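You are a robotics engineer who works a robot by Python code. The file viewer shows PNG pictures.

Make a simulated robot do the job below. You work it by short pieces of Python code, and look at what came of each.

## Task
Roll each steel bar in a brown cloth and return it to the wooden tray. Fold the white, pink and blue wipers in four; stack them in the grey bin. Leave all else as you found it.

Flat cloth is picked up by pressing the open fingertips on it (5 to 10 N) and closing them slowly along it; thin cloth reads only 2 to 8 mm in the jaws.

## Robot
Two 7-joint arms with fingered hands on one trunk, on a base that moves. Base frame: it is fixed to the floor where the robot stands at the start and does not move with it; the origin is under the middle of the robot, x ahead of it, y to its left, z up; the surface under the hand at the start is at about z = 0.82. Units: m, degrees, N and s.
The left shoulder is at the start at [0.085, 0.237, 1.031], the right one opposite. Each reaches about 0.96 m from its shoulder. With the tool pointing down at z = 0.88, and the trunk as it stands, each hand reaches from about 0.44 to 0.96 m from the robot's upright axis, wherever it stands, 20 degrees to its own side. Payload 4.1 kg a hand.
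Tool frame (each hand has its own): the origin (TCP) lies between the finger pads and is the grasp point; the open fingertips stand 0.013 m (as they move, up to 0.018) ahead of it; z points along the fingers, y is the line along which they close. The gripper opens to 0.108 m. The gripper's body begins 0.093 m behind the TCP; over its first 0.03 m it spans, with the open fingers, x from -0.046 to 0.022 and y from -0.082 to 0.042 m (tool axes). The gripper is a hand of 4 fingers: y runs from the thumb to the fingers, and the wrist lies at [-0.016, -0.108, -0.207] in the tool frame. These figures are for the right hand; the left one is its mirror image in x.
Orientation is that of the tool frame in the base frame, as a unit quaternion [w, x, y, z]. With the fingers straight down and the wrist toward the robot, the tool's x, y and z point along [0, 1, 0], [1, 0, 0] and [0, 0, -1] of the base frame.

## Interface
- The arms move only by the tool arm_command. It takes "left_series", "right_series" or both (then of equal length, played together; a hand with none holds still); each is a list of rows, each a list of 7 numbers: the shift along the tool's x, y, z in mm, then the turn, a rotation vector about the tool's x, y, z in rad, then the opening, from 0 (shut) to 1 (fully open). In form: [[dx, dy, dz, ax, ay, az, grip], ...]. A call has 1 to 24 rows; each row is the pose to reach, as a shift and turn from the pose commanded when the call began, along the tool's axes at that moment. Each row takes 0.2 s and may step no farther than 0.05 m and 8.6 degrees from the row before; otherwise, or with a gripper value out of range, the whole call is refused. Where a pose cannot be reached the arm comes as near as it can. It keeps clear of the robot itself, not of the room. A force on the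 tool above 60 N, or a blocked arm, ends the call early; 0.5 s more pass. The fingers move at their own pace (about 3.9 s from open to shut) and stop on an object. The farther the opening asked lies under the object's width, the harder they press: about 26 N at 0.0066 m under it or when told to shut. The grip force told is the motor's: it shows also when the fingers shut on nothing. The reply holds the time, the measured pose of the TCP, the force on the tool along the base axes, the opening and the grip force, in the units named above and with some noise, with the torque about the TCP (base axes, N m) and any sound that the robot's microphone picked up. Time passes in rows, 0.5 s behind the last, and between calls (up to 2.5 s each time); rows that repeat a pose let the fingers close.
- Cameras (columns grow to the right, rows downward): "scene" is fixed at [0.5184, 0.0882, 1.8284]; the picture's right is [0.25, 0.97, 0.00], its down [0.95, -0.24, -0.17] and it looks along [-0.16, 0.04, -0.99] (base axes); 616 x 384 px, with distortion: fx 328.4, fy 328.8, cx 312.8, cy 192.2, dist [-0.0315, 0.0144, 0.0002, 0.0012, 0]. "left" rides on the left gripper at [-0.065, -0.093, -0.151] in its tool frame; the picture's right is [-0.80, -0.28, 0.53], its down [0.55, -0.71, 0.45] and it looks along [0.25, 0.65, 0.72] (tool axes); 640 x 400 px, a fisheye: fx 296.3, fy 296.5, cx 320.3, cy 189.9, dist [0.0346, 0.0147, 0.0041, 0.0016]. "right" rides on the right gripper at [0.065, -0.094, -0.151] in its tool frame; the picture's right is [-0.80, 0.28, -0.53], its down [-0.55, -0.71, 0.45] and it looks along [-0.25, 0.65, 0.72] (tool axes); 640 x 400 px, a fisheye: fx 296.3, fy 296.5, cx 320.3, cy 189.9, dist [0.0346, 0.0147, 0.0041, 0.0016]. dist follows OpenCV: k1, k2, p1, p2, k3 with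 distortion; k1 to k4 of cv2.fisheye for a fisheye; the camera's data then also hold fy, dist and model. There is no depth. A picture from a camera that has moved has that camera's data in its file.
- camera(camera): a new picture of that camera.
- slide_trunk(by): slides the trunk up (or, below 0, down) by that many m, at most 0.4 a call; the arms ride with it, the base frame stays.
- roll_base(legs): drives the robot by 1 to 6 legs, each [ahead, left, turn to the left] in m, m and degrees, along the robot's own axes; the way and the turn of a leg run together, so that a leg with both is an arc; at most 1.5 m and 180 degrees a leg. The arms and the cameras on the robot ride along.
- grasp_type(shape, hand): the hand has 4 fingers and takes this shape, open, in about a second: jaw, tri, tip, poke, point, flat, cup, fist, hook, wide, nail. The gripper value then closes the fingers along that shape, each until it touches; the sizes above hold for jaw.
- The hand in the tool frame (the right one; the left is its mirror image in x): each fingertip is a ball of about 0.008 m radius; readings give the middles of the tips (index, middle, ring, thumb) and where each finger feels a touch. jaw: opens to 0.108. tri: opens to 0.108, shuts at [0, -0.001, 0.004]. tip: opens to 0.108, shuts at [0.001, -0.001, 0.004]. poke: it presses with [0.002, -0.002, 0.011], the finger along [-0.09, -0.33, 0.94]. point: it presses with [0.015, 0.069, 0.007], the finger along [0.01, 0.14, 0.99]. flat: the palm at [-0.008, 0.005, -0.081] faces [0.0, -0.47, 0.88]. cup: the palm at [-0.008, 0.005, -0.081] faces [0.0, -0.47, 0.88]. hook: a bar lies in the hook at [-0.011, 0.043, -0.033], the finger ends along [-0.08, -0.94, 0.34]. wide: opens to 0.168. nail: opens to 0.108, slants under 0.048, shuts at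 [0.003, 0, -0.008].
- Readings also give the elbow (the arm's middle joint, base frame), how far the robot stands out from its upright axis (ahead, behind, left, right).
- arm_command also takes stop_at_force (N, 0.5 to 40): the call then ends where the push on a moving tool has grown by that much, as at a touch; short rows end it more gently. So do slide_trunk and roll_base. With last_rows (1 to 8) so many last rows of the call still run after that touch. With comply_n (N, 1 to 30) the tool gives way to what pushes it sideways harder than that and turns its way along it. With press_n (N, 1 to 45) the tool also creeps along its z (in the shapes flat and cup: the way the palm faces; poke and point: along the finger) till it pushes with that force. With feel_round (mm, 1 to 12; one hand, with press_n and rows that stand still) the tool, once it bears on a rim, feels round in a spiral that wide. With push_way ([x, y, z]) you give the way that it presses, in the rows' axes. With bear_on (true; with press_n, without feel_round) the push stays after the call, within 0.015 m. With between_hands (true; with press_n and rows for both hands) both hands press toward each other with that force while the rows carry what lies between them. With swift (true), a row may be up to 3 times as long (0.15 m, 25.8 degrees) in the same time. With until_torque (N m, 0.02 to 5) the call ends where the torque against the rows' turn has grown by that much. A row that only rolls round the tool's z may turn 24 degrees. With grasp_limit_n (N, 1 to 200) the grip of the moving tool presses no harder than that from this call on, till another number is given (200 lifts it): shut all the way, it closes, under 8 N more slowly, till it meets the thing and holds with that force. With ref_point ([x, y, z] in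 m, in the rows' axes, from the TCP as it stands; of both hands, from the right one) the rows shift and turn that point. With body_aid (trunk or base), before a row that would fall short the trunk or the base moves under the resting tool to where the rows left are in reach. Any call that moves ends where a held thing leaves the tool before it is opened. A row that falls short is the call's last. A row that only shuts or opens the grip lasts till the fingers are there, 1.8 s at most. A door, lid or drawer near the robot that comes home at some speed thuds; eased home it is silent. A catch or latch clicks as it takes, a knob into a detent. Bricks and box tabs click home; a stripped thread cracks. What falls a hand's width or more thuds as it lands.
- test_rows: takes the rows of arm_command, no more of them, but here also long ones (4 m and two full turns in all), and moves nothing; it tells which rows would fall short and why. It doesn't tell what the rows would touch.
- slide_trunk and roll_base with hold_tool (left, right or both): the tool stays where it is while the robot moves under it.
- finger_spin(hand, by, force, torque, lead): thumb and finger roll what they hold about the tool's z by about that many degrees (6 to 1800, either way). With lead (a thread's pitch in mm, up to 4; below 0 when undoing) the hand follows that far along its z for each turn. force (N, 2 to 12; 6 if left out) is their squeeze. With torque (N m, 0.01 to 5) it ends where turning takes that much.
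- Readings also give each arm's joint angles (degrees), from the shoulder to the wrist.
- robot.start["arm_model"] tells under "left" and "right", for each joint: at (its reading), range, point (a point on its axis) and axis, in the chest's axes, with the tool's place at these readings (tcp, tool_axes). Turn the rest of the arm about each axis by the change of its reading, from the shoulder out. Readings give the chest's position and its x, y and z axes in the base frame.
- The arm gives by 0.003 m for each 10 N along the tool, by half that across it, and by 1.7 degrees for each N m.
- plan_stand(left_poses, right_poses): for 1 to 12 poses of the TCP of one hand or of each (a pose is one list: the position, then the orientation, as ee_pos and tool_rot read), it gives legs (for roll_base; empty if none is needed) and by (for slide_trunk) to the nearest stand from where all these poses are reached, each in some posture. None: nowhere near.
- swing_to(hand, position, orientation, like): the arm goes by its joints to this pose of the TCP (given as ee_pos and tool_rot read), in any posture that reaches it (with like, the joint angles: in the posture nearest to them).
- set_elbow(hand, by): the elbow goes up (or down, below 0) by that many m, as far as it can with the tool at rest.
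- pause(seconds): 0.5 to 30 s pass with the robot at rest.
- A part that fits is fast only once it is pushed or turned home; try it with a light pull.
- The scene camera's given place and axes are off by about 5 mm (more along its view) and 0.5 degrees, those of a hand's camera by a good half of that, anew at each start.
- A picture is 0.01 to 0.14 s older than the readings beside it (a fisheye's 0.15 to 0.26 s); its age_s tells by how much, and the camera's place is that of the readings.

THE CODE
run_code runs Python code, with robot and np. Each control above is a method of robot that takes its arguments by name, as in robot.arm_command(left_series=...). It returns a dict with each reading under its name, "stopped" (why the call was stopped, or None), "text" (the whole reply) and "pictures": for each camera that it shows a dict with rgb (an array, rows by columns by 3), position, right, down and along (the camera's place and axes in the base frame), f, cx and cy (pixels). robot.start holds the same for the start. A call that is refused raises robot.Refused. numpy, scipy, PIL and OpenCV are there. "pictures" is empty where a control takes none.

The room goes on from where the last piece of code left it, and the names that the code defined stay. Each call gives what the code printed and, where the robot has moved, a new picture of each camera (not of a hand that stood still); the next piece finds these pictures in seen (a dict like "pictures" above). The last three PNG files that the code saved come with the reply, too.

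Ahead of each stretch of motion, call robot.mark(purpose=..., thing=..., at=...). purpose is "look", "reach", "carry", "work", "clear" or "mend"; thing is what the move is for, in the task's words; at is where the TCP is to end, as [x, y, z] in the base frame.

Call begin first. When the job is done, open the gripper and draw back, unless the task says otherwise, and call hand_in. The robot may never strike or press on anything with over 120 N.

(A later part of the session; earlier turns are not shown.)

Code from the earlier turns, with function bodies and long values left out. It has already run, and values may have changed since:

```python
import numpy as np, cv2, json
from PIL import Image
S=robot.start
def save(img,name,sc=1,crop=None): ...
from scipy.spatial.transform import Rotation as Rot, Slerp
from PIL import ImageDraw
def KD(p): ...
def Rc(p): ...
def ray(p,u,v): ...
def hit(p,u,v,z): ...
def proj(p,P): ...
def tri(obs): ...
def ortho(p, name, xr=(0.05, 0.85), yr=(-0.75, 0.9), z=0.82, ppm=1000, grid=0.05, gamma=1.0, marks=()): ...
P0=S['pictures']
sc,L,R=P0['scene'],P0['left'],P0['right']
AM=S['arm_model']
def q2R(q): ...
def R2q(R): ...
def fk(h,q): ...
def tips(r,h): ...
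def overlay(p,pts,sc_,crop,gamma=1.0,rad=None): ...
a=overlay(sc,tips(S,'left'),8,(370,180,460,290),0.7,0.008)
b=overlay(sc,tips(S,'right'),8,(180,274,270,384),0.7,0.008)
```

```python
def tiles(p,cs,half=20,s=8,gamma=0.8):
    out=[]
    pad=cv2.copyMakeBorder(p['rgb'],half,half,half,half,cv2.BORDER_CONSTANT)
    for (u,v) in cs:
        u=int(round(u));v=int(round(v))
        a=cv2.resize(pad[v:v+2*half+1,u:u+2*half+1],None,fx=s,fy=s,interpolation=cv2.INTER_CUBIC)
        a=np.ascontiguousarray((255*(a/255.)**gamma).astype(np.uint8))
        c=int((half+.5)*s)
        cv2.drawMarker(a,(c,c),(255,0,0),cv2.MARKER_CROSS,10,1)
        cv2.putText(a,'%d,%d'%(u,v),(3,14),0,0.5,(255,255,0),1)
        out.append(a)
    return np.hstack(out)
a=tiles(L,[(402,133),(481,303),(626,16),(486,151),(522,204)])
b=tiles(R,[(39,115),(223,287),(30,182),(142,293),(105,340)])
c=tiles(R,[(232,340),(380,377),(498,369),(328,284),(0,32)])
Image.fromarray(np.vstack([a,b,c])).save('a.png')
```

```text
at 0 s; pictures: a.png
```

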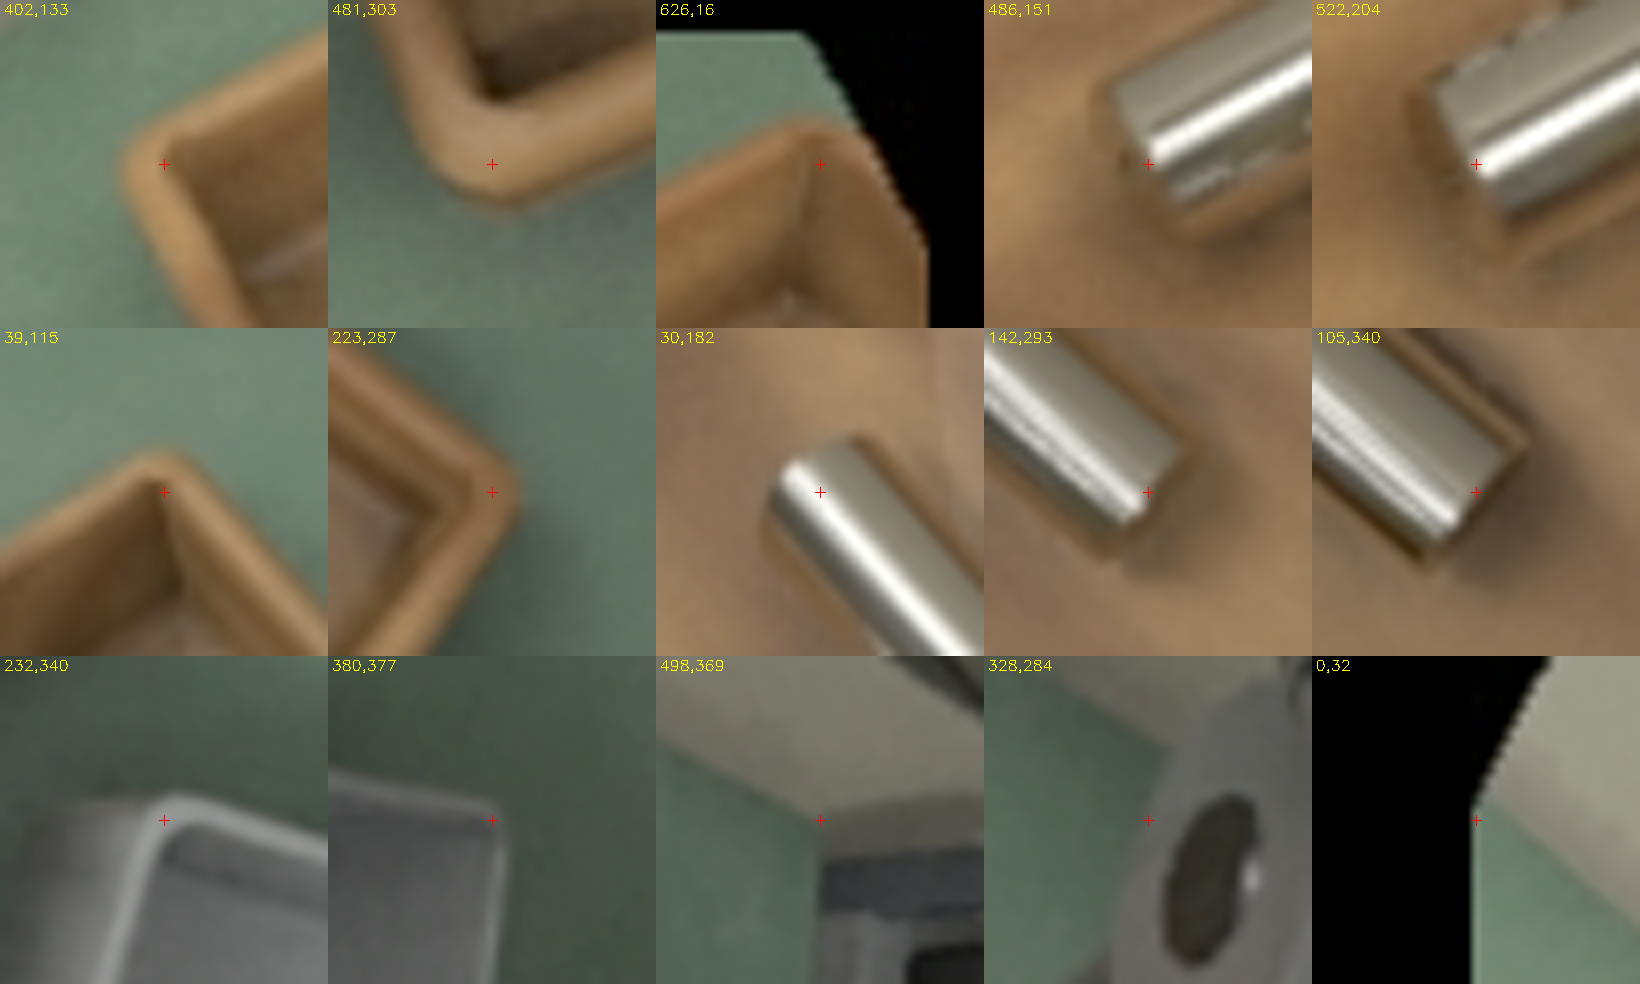

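```python
from scipy.optimize import least_squares
CAL={c:np.zeros(6) for c in('scene','left','right')}
def corr(p,c,v=None):
    v=CAL[c] if v is None else v
    Rm=Rc(p); q=dict(p); q['position']=np.array(p['position'])+Rm.T@v[:3]
    R2=Rot.from_rotvec(v[3:]).as_matrix()@Rm
    q['right'],q['down'],q['along']=R2; return q
def cs(X,Y): return (X/6-.5+140,Y/6-.5+215)
OBS={ # name: list of (cam,pic,u,v,sigma)
'fl':[('scene',sc,*cs(1427,503),.5),('left',L,400,132.3,1),('right',R,38.3,111.8,1)],
'nl':[('scene',sc,*cs(1370,86),.5),('left',L,480,300.5,1.2)],
'fr':[('scene',sc,*cs(718,589),.5),('left',L,625.3,12.2,1),('right',R,223.7,287.2,1)],
'b2l':[('scene',sc,*cs(1263,382),.7),('left',L,484,150.3,1.2),('right',R,28.5,180.7,1.2)],
'b2r':[('scene',sc,*cs(851,425),.7),('right',R,142.4,293.8,1)],
'b1l':[('scene',sc,*cs(1243,236),.7),('left',L,519.3,205,1.2)],
'b1r':[('scene',sc,*cs(836,282),.7),('right',R,105.4,341.6,1)],
'binfl':[('scene',sc,*cs(622,494),.7),('right',R,232.5,338.8,1)],
}
tl,tr_=tips(S,'left'),tips(S,'right')
def ca(X,Y): return (X/4-.5+240,Y/4-.5+130)
FIX=[('left',L,tl[0],*ca(278,186),1.2),('left',L,tl[1],*ca(204,234),1),('left',L,tl[2],*ca(120,274),1.2),('left',L,tl[3],*ca(410,850),2.5),
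('right',R,tr_[0],*ca(1000-640,209),1.2),('right',R,tr_[1],*ca(1075-640,259),1),('right',R,tr_[2],*ca(1157-640,296),1.2),('right',R,tr_[3],*ca(865-640,885),2.5),
('scene',sc,tl[0],318/8-.5+370,708/8-.5+180,1.2),('scene',sc,tr_[0],(1283-720)/8-.5+180,662/8-.5+274,1.2)]
def BA(OBS,FIX,ZP,extra=None):
    names=list(OBS); cams=['scene','left','right']
    X0=[tri([(o[1],o[2],o[3]) for o in OBS[n]])[0] for n in names]
    def res(x):
        C={c:x[6*i:6*i+6] for i,c in enumerate(cams)}; P={n:x[18+3*i:21+3*i] for i,n in enumerate(names)}; r=[]
        r+=list(C['scene']/np.array([.005,.005,.008,.009,.009,.009]))
        for c in('left','right'): r+=list(C[c]/np.array([.002,.002,.003,.005,.005,.005]))
        for n in names:
            for c,p,u,v,s in OBS[n]: r+=list((proj(corr(p,c,C[c]),P[n])[0]-[u,v])/s)
        for c,p,X,u,v,s in FIX: r+=list((proj(corr(p,c,C[c]),X)[0]-[u,v])/s)
        for n,(z,s) in ZP.items(): r.append((P[n][2]-z)/s)
        if extra: r+=extra(P)
        return np.array(r)
    o=least_squares(res,np.concatenate([np.zeros(18)]+X0),loss='soft_l1')
    for i,c in enumerate(cams): CAL[c]=o.x[6*i:6*i+6]; print(c,(CAL[c][:3]*1000).round(1),np.degrees(CAL[c][3:]).round(2))
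    P={n:o.x[18+3*i:21+3*i] for i,n in enumerate(names)}
    for n in names: print(n,P[n].round(4))
    print('rms',np.sqrt(np.mean(o.fun**2)),np.abs(o.fun).max()); return P
ex=lambda P:[(P['fl'][2]-P['nl'][2])/.001,(P['fl'][2]-P['fr'][2])/.001,(P['b1l'][2]-P['b1r'][2])/.001,(P['b2l'][2]-P['b2r'][2])/.001,(P['b1l'][2]-P['b2l'][2]-.001)/.001]
PT=BA(OBS,FIX,{'b2l':(0.838,0.005)},ex)
scc=corr(sc,'scene')
ortho(scc,'o.png',gamma=0.8,xr=(0,0.85))
print('table corners',[hit(scc,u/3,v/3,0.82).round(3) for u,v in [(22,485),(1485,180),(1702,833)]])
Lc,Rcc=corr(L,'left'),corr(R,'right')
z=PT['b2l'][2]
print('far bar dia',np.linalg.norm(hit(Rcc,142+5.8,293-5.6,z)-hit(Rcc,142-5,293+8.5,z)),'near',np.linalg.norm(hit(Rcc,105+7,340-6.4,z)-hit(Rcc,105-6.3,340+10,z)))
```

```text
scene [1.2 0.7 0.2] [ 1.03 -0.62  0.1 ]
left [ 1.   1.4 -1.4] [ 0.03 -0.3   0.05]
right [-0.3 -2.1  0.3] [-0.07 -0.03  0.25]
fl [0.7215 0.2404 0.855 ]
nl [0.5232 0.2667 0.855 ]
fr [ 0.6753 -0.0977  0.8547]
b2l [0.6479 0.18   0.8408]
b2r [ 0.6197 -0.0192  0.8409]
b1l [0.5778 0.1893 0.8417]
b1r [ 0.5515 -0.0104  0.8417]
binfl [ 0.6137 -0.1161  0.9261]
rms 0.444808337186008 1.9930038012710178
table corners [array([ 0.038, -0.78 ,  0.82 ]), array([0.086, 0.844, 0.82 ]), array([0.817, 0.825, 0.82 ])]
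far bar dia 0.020972980208656723 near 0.02338639123912482
at 0 s; pictures: o.png
```

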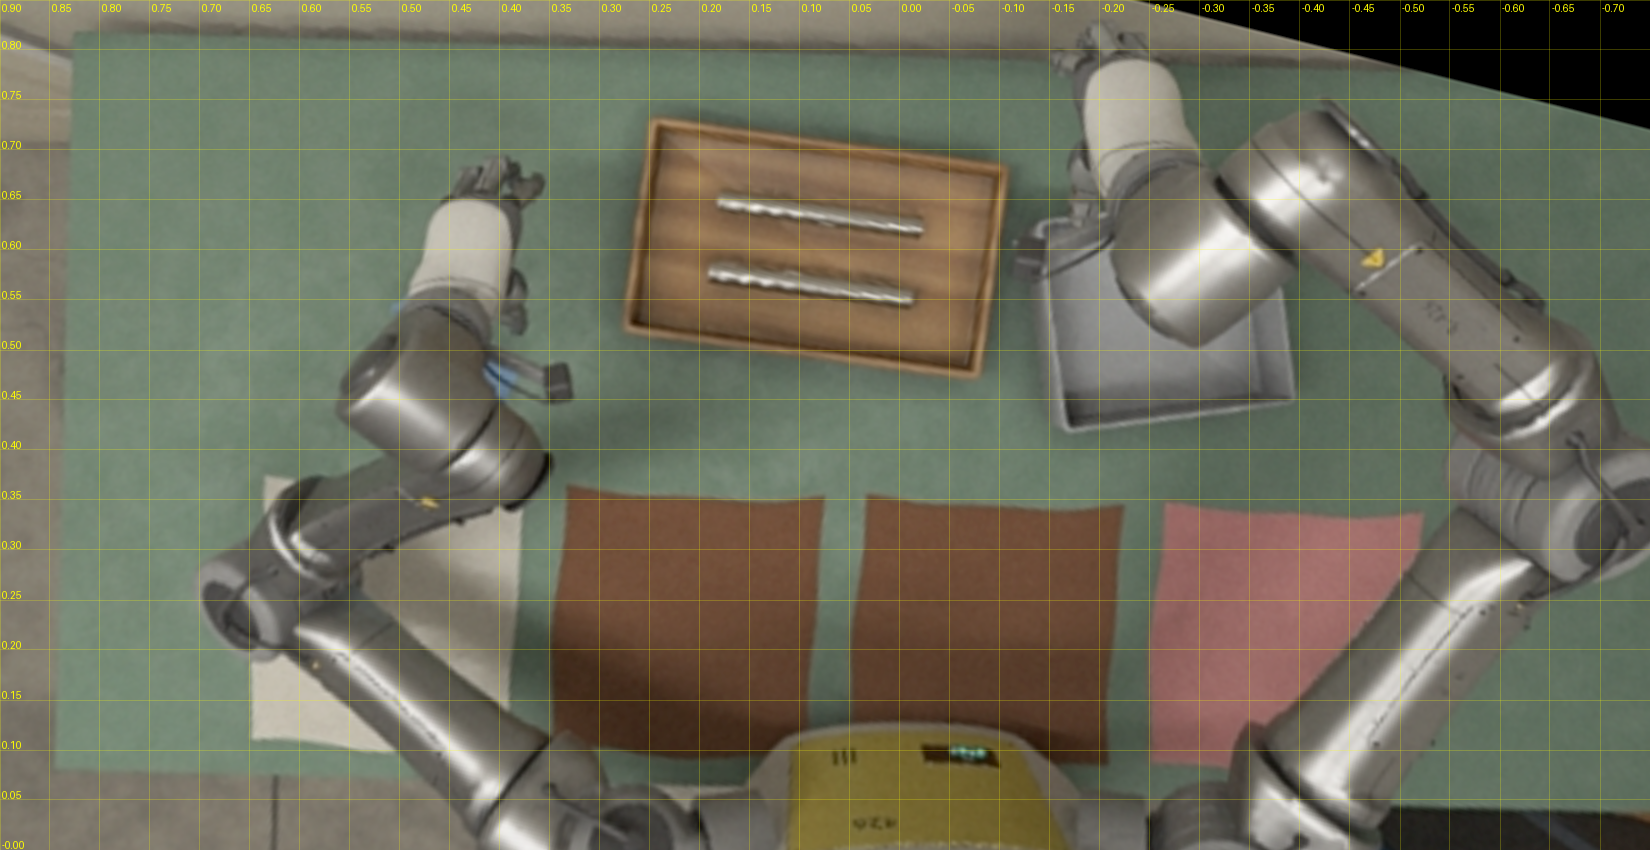

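```python
from scipy.interpolate import CubicSpline, PchipInterpolator
RD=np.array([[0,1,0],[1,0,0],[0,0,-1.]])   # columns: tool x,y,z in base
def ori(yaw=0,pitch=0,roll=0):
    # pitch>0: fingers swing to point ahead (wrist lower); roll about the heading axis; yaw about up
    return (Rot.from_euler('z',yaw,degrees=True)*Rot.from_euler('x',roll,degrees=True)*Rot.from_euler('y',-pitch,degrees=True)).as_matrix()@RD
ST={'r':S}; CMD={}; GRIP={'left':1.0,'right':1.0}
def sync(hs=('left','right')):
    for h in hs: CMD[h]=(np.array(ST['r'][h+'_ee_pos'],float),q2R(ST['r'][h+'_tool_rot']))
sync()
def show(r,hs=('left','right')):
    print('t',r.get('t'),'stopped:',r['stopped'],'| base',r.get('robot x, y, heading'),'chest z',r['chest position'][2])
    for h in hs:
        e=Rot.from_matrix(q2R(r[h+'_tool_rot'])@RD.T).as_euler('ZXY',degrees=True)
        print(' ',h,r[h+'_ee_pos'],'yaw/pitch/roll',np.round([e[0],-e[2],e[1]],1),'F',r[h+'_contact_force'],'T',r[h+'_torque'],'w',r[h+'_gripper_width'],'gf',r[h+'_gripper_force'],'elb',r[h+'_elbow'],'q',r[h+'_joint angles'])
    known=set(S.keys())
    for k in r:
        if k not in known: print('  *',k,r[k])
def dense(h,wps,start=None,N=300):
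    # wps: list of (pos,R or None,grip or None); smooth curve through them
    p0,R0=start or CMD[h]; ps=[p0];Rs=[R0];gs=[GRIP[h]]
    for w in wps:
        w=list(w)+[None]*(3-len(w))
        ps.append(ps[-1] if w[0] is None else np.array(w[0],float));Rs.append(Rs[-1] if w[1] is None else w[1]);gs.append(gs[-1] if w[2] is None else w[2])
    d=[max(np.linalg.norm(ps[i+1]-ps[i]),np.degrees(Rot.from_matrix(Rs[i].T@Rs[i+1]).magnitude())*0.05/8.6,1e-3) for i in range(len(wps))]
    s=np.r_[0,np.cumsum(d)]
    rv=[Rot.from_matrix(R0.T@R_).as_rotvec() for R_ in Rs]
    f=PchipInterpolator(s,np.c_[np.array(ps),np.array(rv),gs])
    u=np.linspace(0,s[-1],N); V=f(u)
    dl=np.maximum(np.linalg.norm(np.diff(V[:,:3],axis=0),axis=1),np.degrees(np.linalg.norm(np.diff(V[:,3:6],axis=0),axis=1))*0.05/8.6)+1e-9
    l=np.r_[0,np.cumsum(dl)]
    return V,l,R0
def prof(n,ease=(True,True)):
    v=np.ones(n)
    if n>=4:
        if ease[0]: v[0]*=.45; v[1]*=.85
        if ease[1]: v[-1]*=.35; v[-2]*=.75
    return np.cumsum(v)/v.sum()
def sample(D,n,ease):
    V,l,R0=D; t=prof(n,ease)*l[-1]
    W=np.stack([np.interp(t,l,V[:,k]) for k in range(7)],1)
    return [(w[:3],R0@Rot.from_rotvec(w[3:6]).as_matrix(),float(np.clip(w[6],0,1))) for w in W]
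def nrows(D,step,ease):
    n=1
    while np.max(np.diff(np.r_[0,prof(n,ease)]))*D[1][-1]>step: n+=1
    return n
def torows(h,poses):
    p0,R0=CMD[h]
    return [[float(x) for x in np.r_[R0.T@(p-p0)*1000,Rot.from_matrix(R0.T@R_).as_rotvec(),g]] for p,R_,g in poses]
def play(P,quiet=False,**kw):
    n=len(next(iter(P.values())))
    k=int(np.ceil(n/24)); cuts=np.linspace(0,n,k+1).round().astype(int)
    for a,b in zip(cuts[:-1],cuts[1:]):
        r=robot.arm_command(**{h+'_series':torows(h,P[h][a:b]) for h in P},**kw); ST['r']=r
        for h in P:
            p,R_,g=P[h][b-1]; GRIP[h]=g
            pm=np.array(r[h+'_ee_pos'])
            if r['stopped'] or 'press_n' in kw or 'comply_n' in kw or np.linalg.norm(pm-p)>0.008:
                if not r['stopped'] and 'press_n' not in kw: print('!! off',h,(pm-p).round(4))
                sync([h])
                if 'press_n' in kw or 'stop_at_force' in kw: CMD[h]=(CMD[h][0],R_) if Rot.from_matrix(R_.T@CMD[h][1]).magnitude()<0.02 else CMD[h]
            else: CMD[h]=(p,R_)
        if r['stopped']: break
    if not quiet: show(r,list(P))
    return r
def plan(left=None,right=None,step=0.04,n=None,ease=(True,True),hold=0):
    D={h:dense(h,w) for h,w in(('left',left),('right',right)) if w}
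    n=n or max(nrows(d,step,ease) for d in D.values())
    P={h:sample(d,n,ease) for h,d in D.items()}
    for h in P: P[h]+= [P[h][-1]]*hold
    return P
def go(left=None,right=None,step=0.04,n=None,ease=(True,True),hold=0,**kw):
    return play(plan(left,right,step,n,ease,hold),**kw)
def test(left=None,right=None,n=12):
    P=plan(left,right,n=n); r=robot.test_rows(**{h+'_series':torows(h,P[h]) for h in P}); print(r['text']); return r
def mark(p,t,at): robot.mark(purpose=p,thing=t,at=[round(float(x),4) for x in at])
r=test(right=[((0.634,0.083,0.90),ori(-8)),((0.634,0.083,0.85),)])
print(r.keys())
r=test(left=[((0.565,0.11,0.93),ori(-7.5)),((0.565,0.087,0.85),)])
def pose(p,R_): return [float(x) for x in p]+R2q(R_)
n_=np.array([0,-.47,.88]); print('flat pitch',np.degrees(np.arctan2(.47,.88)),ori(0,-28)@n_,ori(0,28)@n_)
print(robot.plan_stand(left_poses=[pose((0.11,0.22,0.84),ori()),pose((0.34,0.22,0.84),ori())],right_poses=[pose((0.11,-0.08,0.84),ori()),pose((0.34,-0.08,0.84),ori())])['text'])
```

```text
every row is in reach
right fingertips at the last pose, as now bent (base frame): [[0.695, 0.083, 0.847], [0.693, 0.064, 0.847], [0.691, 0.046, 0.851], [0.572, 0.084, 0.849]]
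dict_keys(['stopped', 'text', 'every row is in reach', 'right fingertips at the last pose, as now bent (base frame)', 'pictures'])
every row is in reach
left fingertips at the last pose, as now bent (base frame): [[0.624, 0.069, 0.847], [0.627, 0.088, 0.847], [0.629, 0.106, 0.851], [0.505, 0.101, 0.849]]
flat pitch 28.106269820801877 [-0.82812034  0.         -0.55634225] [-0.00185039  0.         -0.99764552]
legs: []
by: 0.3
at 0 s; pictures: scene
```

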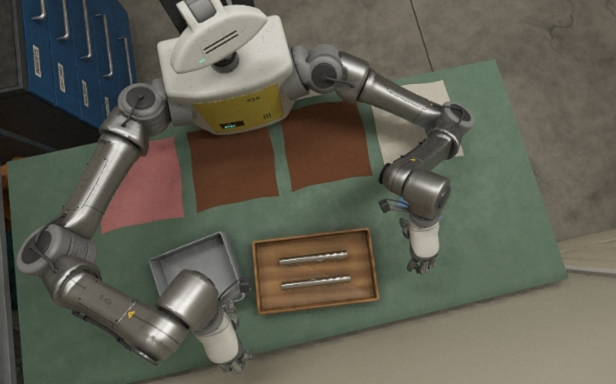

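```python
def chestT(r=None,dx=0,dy=0,dz=0):
    r=r or ST['r']; return np.array(r['chest position'])+[dx,dy,dz],np.array(r['chest axes']).T
OFF=np.array([0.004,0.001,-0.003])
def ik(h,p,R_,q0,ch,w=0.0,it=60):
    c,Rc_=ch; pl=Rc_.T@(np.array(p)-OFF-c); Rl=Rc_.T@R_; q=np.array(q0,float); rg=np.array(AM[h]['range']); mid=rg.mean(1); half=(rg[:,1]-rg[:,0])/2
    for i in range(it):
        t,Rr,pts,axs=fk(h,q); e=np.r_[pl-t,0.3*Rot.from_matrix(Rl@Rr.T).as_rotvec()]
        if np.linalg.norm(e)<2e-4 and (w==0 or i>25): break
        J=np.vstack([np.cross(axs,t-pts).T,0.3*axs.T]); Jp=J.T@np.linalg.inv(J@J.T+1e-4*np.eye(6))
        dq=Jp@e+(np.eye(7)-Jp@J)@(-w*((q-mid)/half)**5)
        dq*=min(1,0.2/np.abs(dq).max()); q=np.clip(q+np.degrees(dq),rg[:,0],rg[:,1])
    return q,np.linalg.norm(e),pts@Rc_.T+c+OFF
def track(h,poses,ch,q0=None,w=0.05):
    q=np.array(ST['r'][h+'_joint angles'] if q0 is None else q0,float)
    t,Rr,_,_=fk(h,q); p0=ch[1]@t+ch[0]+OFF; R0=ch[1]@Rr
    for p,R_ in poses:
        sl=Slerp([0,1],Rot.from_matrix([R0,R_]))
        for s in np.linspace(0,1,7)[1:]: q,e,pts=ik(h,p0+(np.array(p)-p0)*s,sl(s).as_matrix(),q,ch,w)
        print(' ',h,np.round(p,3),'err %.4f'%e,q.round(0),'elb',pts[3].round(2),'wr',pts[5].round(2)); p0=np.array(p);R0=R_
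    return q
for dz in(0,0.15):
    print('dz',dz)
    ql=track('left',[((0.565,0.087,0.85),ori(-7.5))],chestT(dz=dz))
    qr=track('right',[((0.634,0.083,0.85),ori(-8))],chestT(dz=dz))
    for dx in(-0.42,):
        print(' dx',dx)
        for h,q,y in(('left',ql,0.22),('right',qr,-0.08)):
            track(h,[((0.11,y,0.84),ori()),((0.34,y,0.84),ori()),((0.08,y,0.83),ori(0,20)),((0.33,y,0.83),ori(0,20)),((0.22,y,0.85),ori(0,-30))],chestT(dx=dx,dy=0.07,dz=dz),q)
```

```text
dz 0
  left [0.565 0.087 0.85 ] err 0.0000 [ 76.  55. -72. 135.  50. -87.  90.] elb [0.41 0.46 1.03] wr [0.46 0.12 1.06]
  right [0.634 0.083 0.85 ] err 0.0000 [ 108.   26.  -93.   84. -106.   74.  -87.] elb [ 0.46 -0.22  1.17] wr [0.52 0.08 1.06]
 dx -0.42
  left [0.11 0.22 0.84] err 0.0038 [ 81.  66. -83. 144.  48. -83. 101.] elb [-0.05  0.57  1.08] wr [0.   0.24 1.05]
  left [0.34 0.22 0.84] err 0.0000 [ 83.  51. -81.  99.  57. -67.  74.] elb [0.01 0.5  1.06] wr [0.23 0.24 1.05]
  left [0.08 0.22 0.83] err 0.0814 [  50.   55.  -69.  144.    7. -106.   91.] elb [-0.08  0.57  0.9 ] wr [-0.05  0.24  0.96]
  left [0.33 0.22 0.83] err 0.0000 [ 61.  49. -64. 109.  21. -73.  78.] elb [-0.02  0.52  0.94] wr [0.16 0.24 0.99]
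  left [0.22 0.22 0.85] err 0.0000 [ 86.  53. -75. 101.  90. -85.  66.] elb [0.01 0.5  1.09] wr [0.23 0.24 1.08]
  right [ 0.11 -0.08  0.84] err 0.0000 [ 102.   65.  -95.  125. -116.   68.  -90.] elb [-0.05 -0.4   1.18] wr [ 0.   -0.1   1.05]
  right [ 0.34 -0.08  0.84] err 0.0000 [  95.   51.  -91.   77. -103.   55. -126.] elb [ 0.01 -0.33  1.12] wr [ 0.23 -0.1   1.05]
  right [ 0.08 -0.08  0.83] err 0.0080 [  97.   61.  -92.  144. -144.   89.  -67.] elb [-0.03 -0.38  1.15] wr [-0.09 -0.1   0.99]
  right [ 0.33 -0.08  0.83] err 0.0000 [  93.   55.  -91.   97. -139.   56.  -95.] elb [-0.   -0.36  1.12] wr [ 0.16 -0.1   0.99]
  right [ 0.22 -0.08  0.85] err 0.0000 [  94.   52.  -88.   77.  -80.   78. -138.] elb [ 0.01 -0.34  1.12] wr [ 0.23 -0.1   1.08]
dz 0.15
  left [0.565 0.087 0.85 ] err 0.0000 [ 53.  46. -73. 127.  26. -85.  84.] elb [0.38 0.45 1.03] wr [0.46 0.12 1.06]
  right [0.634 0.083 0.85 ] err 0.0000 [  96.   19.  -98.   81. -119.   68.  -79.] elb [ 0.48 -0.2   1.22] wr [0.52 0.08 1.06]
 dx -0.42
  left [0.11 0.22 0.84] err 0.0000 [ 51.  55. -77. 135.  22. -86.  93.] elb [-0.08  0.57  1.05] wr [0.   0.24 1.05]
  left [0.34 0.22 0.84] err 0.0000 [ 63.  43. -73.  91.  39. -64.  72.] elb [-0.    0.48  1.08] wr [0.23 0.24 1.05]
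  left [0.08 0.22 0.83] err 0.0000 [ 31.  49. -75. 136. -17. -90.  89.] elb [-0.15  0.56  0.95] wr [-0.09  0.24  0.99]
  left [0.33 0.22 0.83] err 0.0000 [ 44.  39. -60.  97.   3. -63.  76.] elb [-0.06  0.49  0.97] wr [0.16 0.24 0.99]
  left [0.22 0.22 0.85] err 0.0000 [ 66.  45. -69.  98.  71. -83.  65.] elb [0.   0.49 1.1 ] wr [0.23 0.24 1.08]
  right [ 0.11 -0.08  0.84] err 0.0000 [  88.   55. -101.  123. -138.   66.  -77.] elb [-0.   -0.37  1.24] wr [ 0.   -0.1   1.05]
  right [ 0.34 -0.08  0.84] err 0.0000 [  84.   44.  -96.   72. -115.   45. -117.] elb [ 0.03 -0.31  1.2 ] wr [ 0.23 -0.1   1.05]
  right [ 0.08 -0.08  0.83] err 0.0171 [  89.   44. -116.  137. -164.   91.  -49.] elb [ 0.03 -0.31  1.22] wr [-0.09 -0.1   0.99]
  right [ 0.33 -0.08  0.83] err 0.0000 [  82.   46.  -98.   92. -156.   53.  -80.] elb [ 0.02 -0.33  1.19] wr [ 0.16 -0.1   0.99]
  right [ 0.22 -0.08  0.85] err 0.0000 [  83.   47.  -92.   74.  -87.   66. -136.] elb [ 0.02 -0.33  1.19] wr [ 0.23 -0.1   1.08]
at 0 s; pictures: none, as the robot has not moved
```

```python
mark('reach','far steel bar',(0.634,0.083,0.885))
r=go(right=[((0.640,0.05,0.96),ori(-7),0.55),((0.634,0.083,0.885),ori(-8),0.5)],step=0.035)
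print(r['right_fingertips']); print(r['text'])
```

```text
t 3.2 stopped: None | base [-0.0019, -0.0042, -0.3] chest z 1.0229
  right [0.634, 0.082, 0.8857] yaw/pitch/roll [-7.9  0.2 -0.2] F [0.2, 0.0, -1.2] T [0.07, -0.25, 0.23] w 0.0542 gf 0.0 elb [0.472, -0.25, 1.096] q [94.7, 26.4, -68.2, 85.1, -120.7, 92.4, -96.7]
  * right joints allow a turn about the tool's z of [90.0, -60.0]
[[0.0082, 0.0352, 0.0039], [-0.0106, 0.0337, 0.0047], [-0.0263, 0.0357, -0.0003], [-0.0033, -0.0355, 0.0031]]
t: 3.2
left_ee_pos: [0.585, 0.3357, 0.9603]
left_tool_rot: [0.0, 0.707, 0.707, -0.001]
left_contact_force: [1.0, -0.5, -0.8]
left_torque: [0.06, 0.1, -0.01]
left_gripper_width: 0.1076
left_gripper_force: 0.0
left_shape: jaw
left_fingertips: [[-0.0095, 0.0606, 0.0041], [0.0094, 0.0621, 0.0038], [0.0273, 0.0615, -0.0002], [0.007, -0.0612, 0.0021]]
left_joint angles: [45.4, 64.4, -12.7, 128.5, 64.0, -103.9, 52.5]
left_elbow: [0.296, 0.55, 0.954]
right_ee_pos: [0.634, 0.082, 0.8857]
right_tool_rot: [0.002, 0.754, 0.657, 0.0]
right_contact_force: [0.2, 0.0, -1.2]
right_torque: [0.07, -0.25, 0.23]
right_gripper_width: 0.0542
right_gripper_force: 0.0
right_shape: jaw
right_fingertips: [[0.0082, 0.0352, 0.0039], [-0.0106, 0.0337, 0.0047], [-0.0263, 0.0357, -0.0003], [-0.0033, -0.0355, 0.0031]]
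right_joint angles: [94.7, 26.4, -68.2, 85.1, -120.7, 92.4, -96.7]
right_elbow: [0.472, -0.25, 1.096]
right joints allow a turn about the tool's z of: [90.0, -60.0]
trunk travel left (down, up): [-0.532, 0.408]
robot x, y, heading: [-0.0019, -0.0042, -0.3]
stands out: [0.7, 0.29, 0.63, 0.32]
chest position: [0.0044, 0.0017, 1.0229]
chest axes: [[1.0, 0.0, -0.0043], [0.0, 1.0, -0.0017], [0.0043, 0.0017, 1.0]]
at 3 s; pictures: scene, right
```

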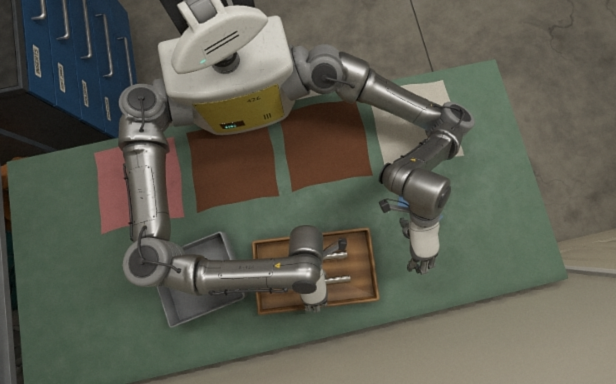

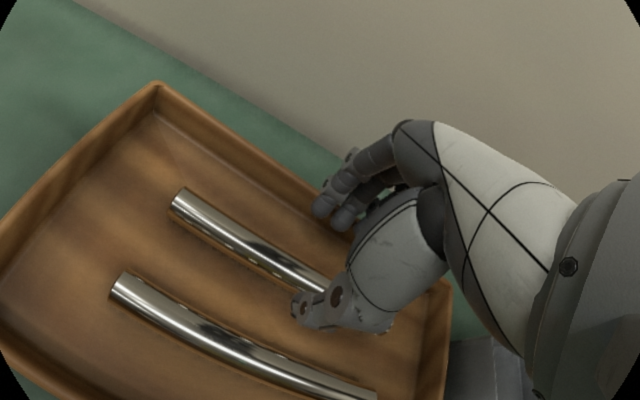

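```python
R1=seen['right']; S1=seen['scene']
Rc1=corr(R1,'right')
uv=proj(Rc1,[PT[k] for k in('fl','b2l','b1l','fr')]); print(uv)
Image.fromarray(tiles(R1,uv)).save('a.png')
ortho(corr(S1,'scene'),'o.png',z=0.926,xr=(0.35,0.75),yr=(-0.5,0),ppm=2000,gamma=0.8)
```

```text
[[154.30253702  82.78349554]
 [172.00331485 196.2282131 ]
 [112.61556627 280.47447703]
 [447.45398569 285.25019519]]
at 3 s; pictures: a.png, o.png
```

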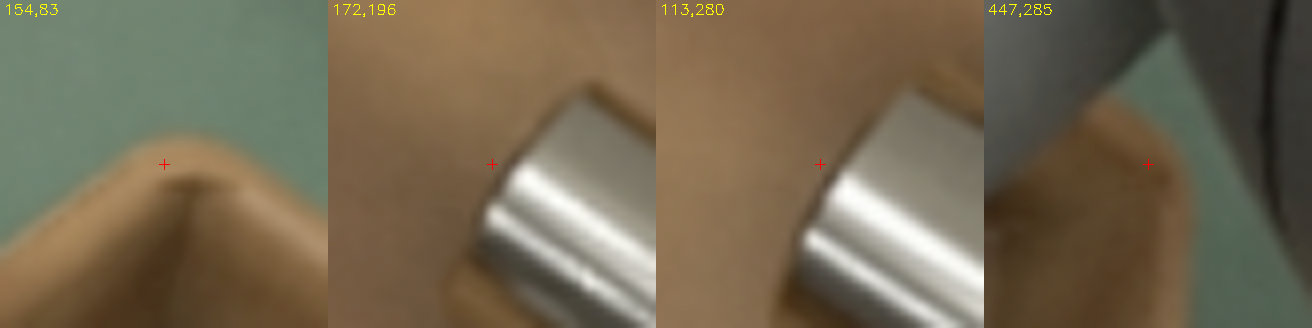

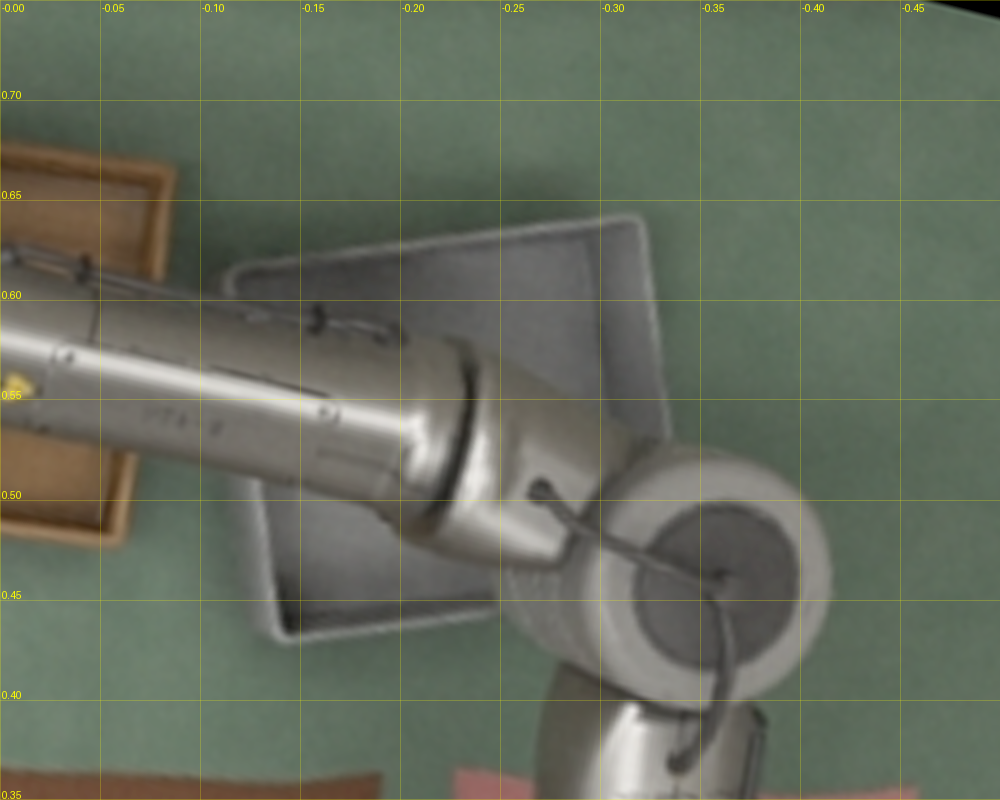

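```python
OBS['fl'].append(('right',R1,156.5,82,1))
OBS['b2l'].append(('right',R1,175.8,198.5,1.5))
OBS['b1l'].append(('right',R1,117.5,283.5,1.5))
OBS['fr'].append(('right',R1,448,282.5,1.5))
u=proj(corr(S1,'scene'),[(0.641,-0.319,0.926)])[0]
OBS['binfr']=[('scene',S1,u[0],u[1],.7),('right',R,380.5,376,1)]
t1=tips(ST['r'],'right')
PT=BA(OBS,FIX,{},ex)
Image.fromarray(overlay(corr(R1,'right'),t1,4,(260,130,420,350),0.7,0.008)).save('a.png')
```

```text
scene [1.4 1.1 1.1] [ 0.99 -0.58  0.12]
left [ 1.   1.2 -3.1] [ 0.01 -0.35  0.19]
right [-1.1 -2.5 -1.4] [ 0.   -0.17  0.25]
fl [0.7204 0.2394 0.8577]
nl [0.5223 0.2656 0.8577]
fr [ 0.6744 -0.0971  0.8575]
b2l [0.647  0.1786 0.8423]
b2r [ 0.6189 -0.0188  0.8423]
b1l [0.5769 0.1875 0.843 ]
b1r [ 0.5508 -0.01    0.8431]
binfl [ 0.6146 -0.1191  0.9132]
binfr [ 0.6452 -0.3351  0.8905]
rms 0.5175363352858207 1.9170363363893574
at 3 s; pictures: a.png
```

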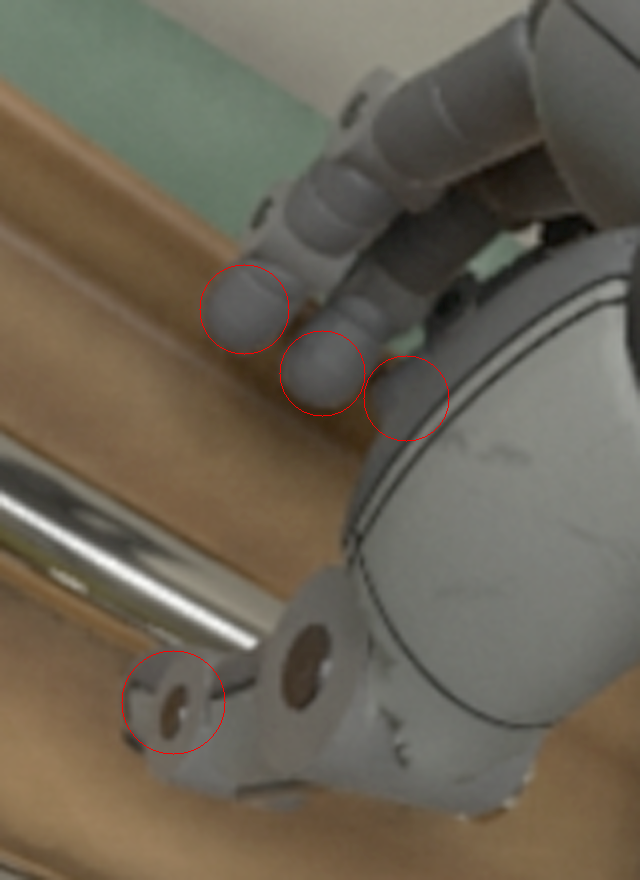

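```python
mark('reach','far steel bar',(0.6332,0.083,0.844))
r=go(right=[((0.6332,0.083,0.844),)],step=0.012,stop_at_force=6)
r=go(right=[(None,None,0.08)],n=1,hold=1)
print(r['right_fingertips'])
```

```text
t 5.5 stopped: None | base [-0.0019, -0.0042, -0.3] chest z 1.0229
  right [0.6326, 0.082, 0.8453] yaw/pitch/roll [-7.7  0.2 -0.2] F [0.1, 0.8, -0.6] T [-0.05, 0.06, -0.05] w 0.0542 gf 0.1 elb [0.474, -0.25, 1.075] q [92.0, 25.5, -70.6, 86.1, -123.2, 90.3, -94.4]
  * right joints allow a turn about the tool's z of [100.0, -60.0]
t 7.3 stopped: None | base [-0.0019, -0.0042, -0.3] chest z 1.0229
  right [0.633, 0.0814, 0.845] yaw/pitch/roll [-7.9  0.2 -0.2] F [1.2, -0.3, -0.9] T [-0.19, -0.04, -0.17] w 0.0172 gf 25.7 elb [0.474, -0.25, 1.075] q [92.0, 25.5, -70.7, 86.0, -123.2, 90.3, -94.4]
  * left_mean force [0.98, -0.52, -0.8]
  * right_mean force [0.98, 0.6, -0.65]
  * right_touch [[0.0109, 0.0117, 0.0037], [-0.0098, 0.0122, 0.0039], [-0.0265, 0.0122, 0.0017], [-0.0009, -0.0126, 0.0031]]
  * right joints allow a turn about the tool's z of [100.0, -60.0]
[[0.0098, 0.0157, 0.0037], [-0.0095, 0.0171, 0.0035], [-0.027, 0.0173, 0.0008], [-0.0013, -0.0178, 0.0034]]
at 7 s; pictures: scene, right
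```

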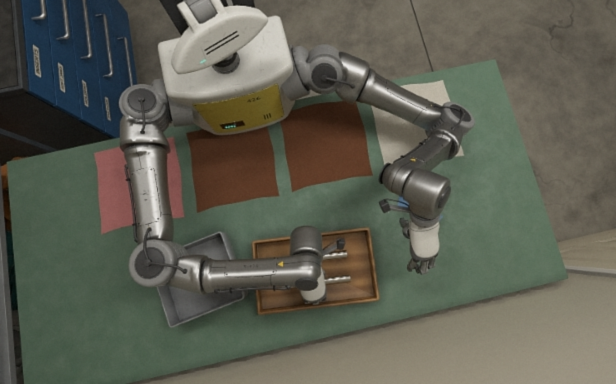

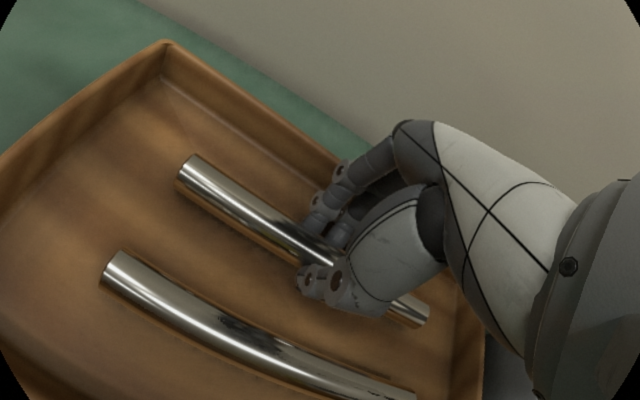

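```python
mark('carry','far steel bar',(0.60,-0.15,0.96))
Pr=plan(right=[((0.633,0.078,0.90),),((0.625,0.02,0.95),ori(-6)),((0.60,-0.15,0.96),ori(-2))],n=14)['right']
Pl=plan(left=[((0.566,0.13,0.935),ori(-6),0.55),((0.5635,0.0855,0.885),ori(-7.5),0.5)],n=12)['left']
c=(CMD['left'][0],CMD['left'][1],1.0)
P={'right':Pr+[Pr[-1]]*4,'left':[c]*6+Pl}
print(robot.test_rows(**{h+'_series':torows(h,P[h]) for h in P})['text'])
r=play(P)
```

```text
every row is in reach
left fingertips at the last pose, as now bent (base frame): [[0.622, 0.068, 0.882], [0.625, 0.087, 0.882], [0.628, 0.104, 0.886], [0.503, 0.1, 0.884]]
right fingertips at the last pose, as now bent (base frame): [[0.615, -0.141, 0.957], [0.616, -0.161, 0.957], [0.615, -0.178, 0.96], [0.581, -0.151, 0.958]]
t 12.2 stopped: None | base [-0.0019, -0.0042, -0.3] chest z 1.0239
  right [0.5992, -0.1508, 0.9608] yaw/pitch/roll [-2.4  0.1  0.2] F [0.1, 0.1, -9.5] T [0.01, -0.19, 0.17] w 0.0162 gf 26.4 elb [0.379, -0.475, 1.125] q [87.9, 62.8, -58.8, 108.5, -108.6, 88.2, -113.7]
  left [0.5629, 0.0847, 0.886] yaw/pitch/roll [-7.5 -0.1  0.2] F [1.4, 0.4, 0.0] T [0.01, 0.27, 0.03] w 0.0542 gf 0.1 elb [0.4131, 0.438, 0.989] q [68.7, 48.9, -55.3, 135.2, 52.6, -99.7, 82.9]
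  * right_touch [[0.0081, 0.0112, 0.004], [-0.0086, 0.0114, 0.0037], [-0.0269, 0.0109, 0.002], [-0.0009, -0.0139, 0.0026]]
  * left joints allow a turn about the tool's z of [250.0, -100.0]
  * right joints allow a turn about the tool's z of [320.0, -40.0]
at 12 s; pictures: scene, right, left
```

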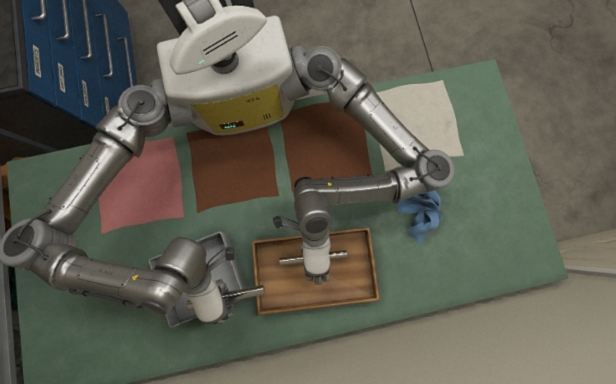

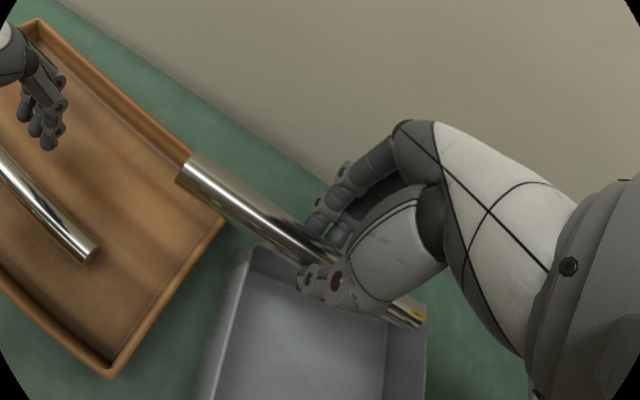

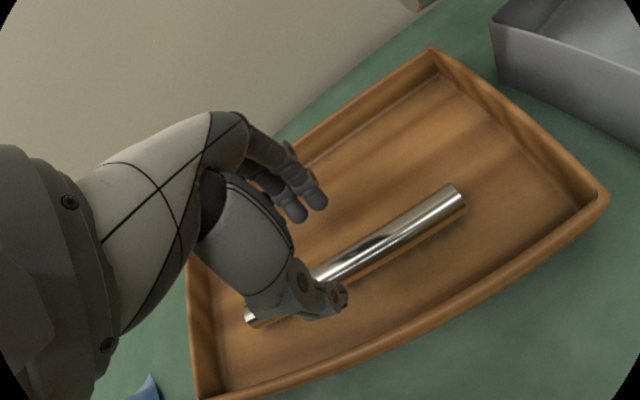

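```python
S2=seen['scene'];L1=seen['left'];R2_=seen['right']
print(proj(corr(L1,'left'),[PT['b1r'],PT['b1l'],PT['fr'],PT['binfl']]))
mark('reach','near steel bar',(0.5642,0.086,0.8445))
r=go(left=[((0.5642,0.086,0.8445),)],step=0.012,stop_at_force=6)
r=go(left=[(None,None,0.10)],n=1,hold=1)
if r['left_gripper_width']>0.015 and r['left_gripper_force']>15:
    mark('carry','near steel bar',(0.575,0.16,0.95))
    r=go(left=[((0.565,0.088,0.89),),((0.575,0.16,0.95),ori(-2))],step=0.03)
ortho(corr(S2,'scene'),'o.png',xr=(0.05,0.65),yr=(0.25,0.75),ppm=2000,gamma=0.8)
```

```text
[[458.04535121 193.07778294]
 [251.34412421 314.99797594]
 [431.51783051  48.19094681]
 [481.9214111    0.58937517]]
t 14.4 stopped: None | base [-0.0019, -0.0042, -0.3] chest z 1.0239
  left [0.5635, 0.0853, 0.845] yaw/pitch/roll [-7.5 -0.1  0.2] F [1.4, -0.3, 1.6] T [0.09, 0.39, 0.07] w 0.0542 gf 0.0 elb [0.405, 0.441, 0.961] q [64.5, 48.2, -58.8, 134.9, 46.2, -97.5, 82.7]
  * right_touch [[0.0094, 0.011, 0.004], [-0.0092, 0.0109, 0.0044], [-0.0275, 0.0117, 0.0021], [-0.0006, -0.0146, 0.0028]]
  * left joints allow a turn about the tool's z of [250.0, -80.0]
t 16.3 stopped: None | base [-0.0019, -0.0042, -0.3] chest z 1.0239
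  left [0.5636, 0.0853, 0.8454] yaw/pitch/roll [-7.7 -0.   0.2] F [1.3, -0.5, 0.8] T [0.18, 0.25, -0.08] w 0.0182 gf 26.6 elb [0.405, 0.441, 0.961] q [64.5, 48.2, -58.8, 134.9, 46.2, -97.3, 82.5]
  * left_mean force [1.5, -0.28, 1.34]
  * left_touch [[-0.0079, 0.0106, 0.0038], [0.0104, 0.0111, 0.0041], [0.0273, 0.0096, 0.0016], [0.0008, -0.0135, 0.0032]]
  * right_mean force [0.29, -0.01, -9.25]
  * right_touch [[0.0091, 0.011, 0.0039], [-0.0087, 0.0114, 0.0026], [-0.0268, 0.0112, 0.0025], [-0.001, -0.0136, 0.0028]]
  * left joints allow a turn about the tool's z of [250.0, -80.0]
t 17.6 stopped: stopped in row 5 (left hand): the held thing left the tool; the commanded pose is now the measured one | base [-0.0019, -0.0042, -0.3] chest z 1.0256
  left [0.569, 0.1222, 0.934] yaw/pitch/roll [-5.2  0.3 -0.1] F [-0.5, 1.5, -0.1] T [-0.22, -0.16, -0.16] w 0.0104 gf 0.1 elb [0.398, 0.464, 1.02] q [70.7, 54.5, -49.2, 135.3, 59.8, -100.4, 81.0]
  * right_touch [[0.0091, 0.011, 0.0042], [-0.0091, 0.0107, 0.0032], [-0.0271, 0.0109, 0.002], [-0.0011, -0.014, 0.0033]]
  * left joints allow a turn about the tool's z of [240.0, -90.0]
  * stopped in row 5 (left hand) the held thing left the tool; the commanded pose is now the measured one
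at 18 s; pictures: scene, left, o.png
```

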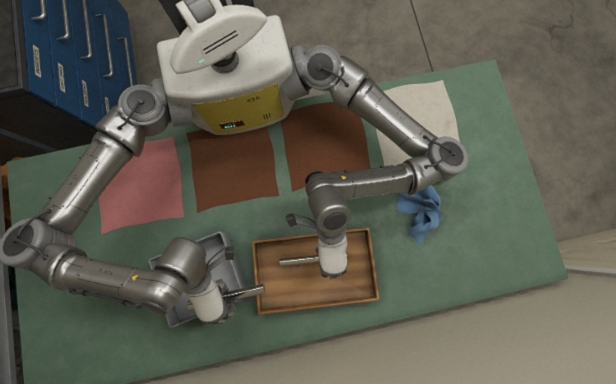

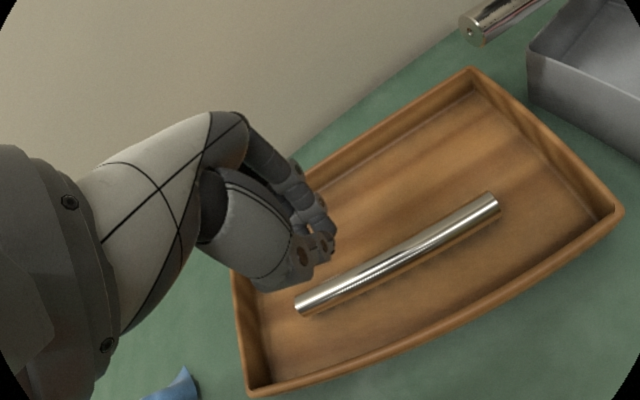

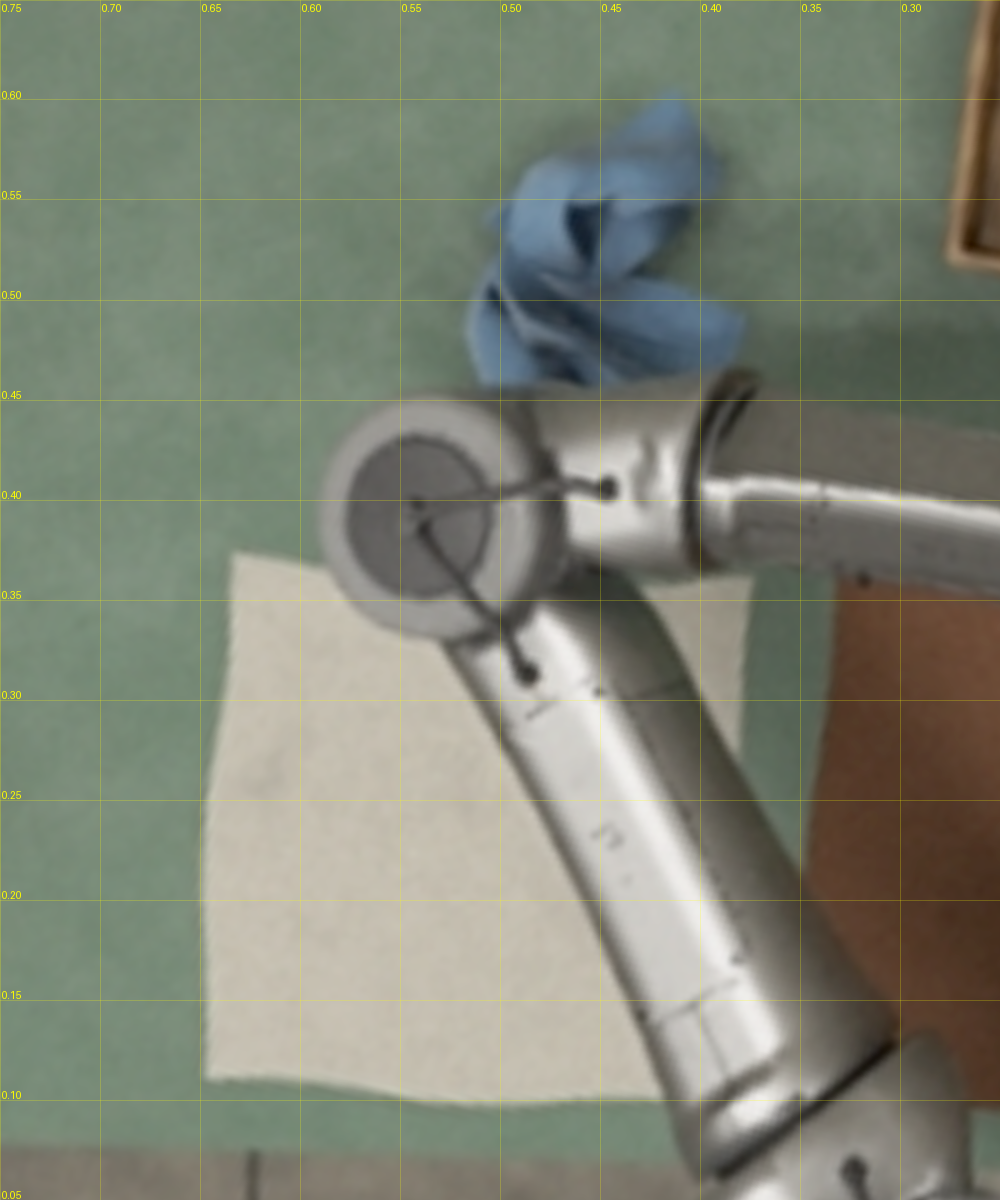

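```python
print(r['text'])
L2=seen['left']
def cam(c): return robot.camera(camera=c)['pictures'][c]
R3=cam('right')
a=overlay(R2_,[],4,(160,130,440,350));b=overlay(R3,[],4,(160,130,440,350))
Image.fromarray(np.hstack([a,b])).save('a.png')
a=tiles(L1,[(458,195),(251,317),(432,50),(604,198)],half=22);b=tiles(L2,[(496,203),(300,304),(472,69),(620,210)],half=22)
Image.fromarray(np.vstack([a,b])).save('b.png')
print(proj(corr(L2,'left'),[PT['b1r'],PT['b1l'],PT['fr'],PT['nl']]))
```

```text
t: 17.6
left_ee_pos: [0.569, 0.1222, 0.934]
left_tool_rot: [0.003, 0.738, 0.674, 0.001]
left_contact_force: [-0.5, 1.5, -0.1]
left_torque: [-0.22, -0.16, -0.16]
left_gripper_width: 0.0104
left_gripper_force: 0.1
left_shape: jaw
left_fingertips: [[-0.008, 0.0133, 0.0042], [0.0095, 0.0117, 0.0042], [0.0266, 0.0137, 0.0002], [-0.0002, -0.0117, 0.0021]]
left_joint angles: [70.7, 54.5, -49.2, 135.3, 59.8, -100.4, 81.0]
left_elbow: [0.398, 0.464, 1.02]
right_ee_pos: [0.5988, -0.1502, 0.9609]
right_tool_rot: [-0.001, 0.718, 0.696, 0.001]
right_contact_force: [-0.4, 0.2, -9.8]
right_torque: [-0.01, -0.29, -0.02]
right_gripper_width: 0.0156
right_gripper_force: 25.7
right_shape: jaw
right_fingertips: [[0.0092, 0.0162, 0.0038], [-0.0091, 0.016, 0.0037], [-0.0268, 0.0159, -0.0001], [0.0002, -0.0191, 0.003]]
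right_touch: [[0.0091, 0.011, 0.0042], [-0.0091, 0.0107, 0.0032], [-0.0271, 0.0109, 0.002], [-0.0011, -0.014, 0.0033]]
right_joint angles: [87.6, 62.9, -58.8, 108.6, -108.5, 87.8, -114.2]
right_elbow: [0.379, -0.476, 1.125]
left joints allow a turn about the tool's z of: [240.0, -90.0]
trunk travel left (down, up): [-0.532, 0.408]
robot x, y, heading: [-0.0019, -0.0042, -0.3]
stands out: [0.66, 0.29, 0.54, 0.55]
chest position: [0.0048, 0.0003, 1.0256]
chest axes: [[1.0, -0.0001, -0.0047], [0.0001, 1.0, -0.0003], [0.0047, 0.0003, 1.0]]
stopped in row 5 (left hand): the held thing left the tool; the commanded pose is now the measured one
[[506.57497319 200.27950288]
 [313.49525773 306.25011353]
 [479.72843847  67.58830748]
 [261.58864245 389.59616685]]
at 18 s; pictures: b.png
```

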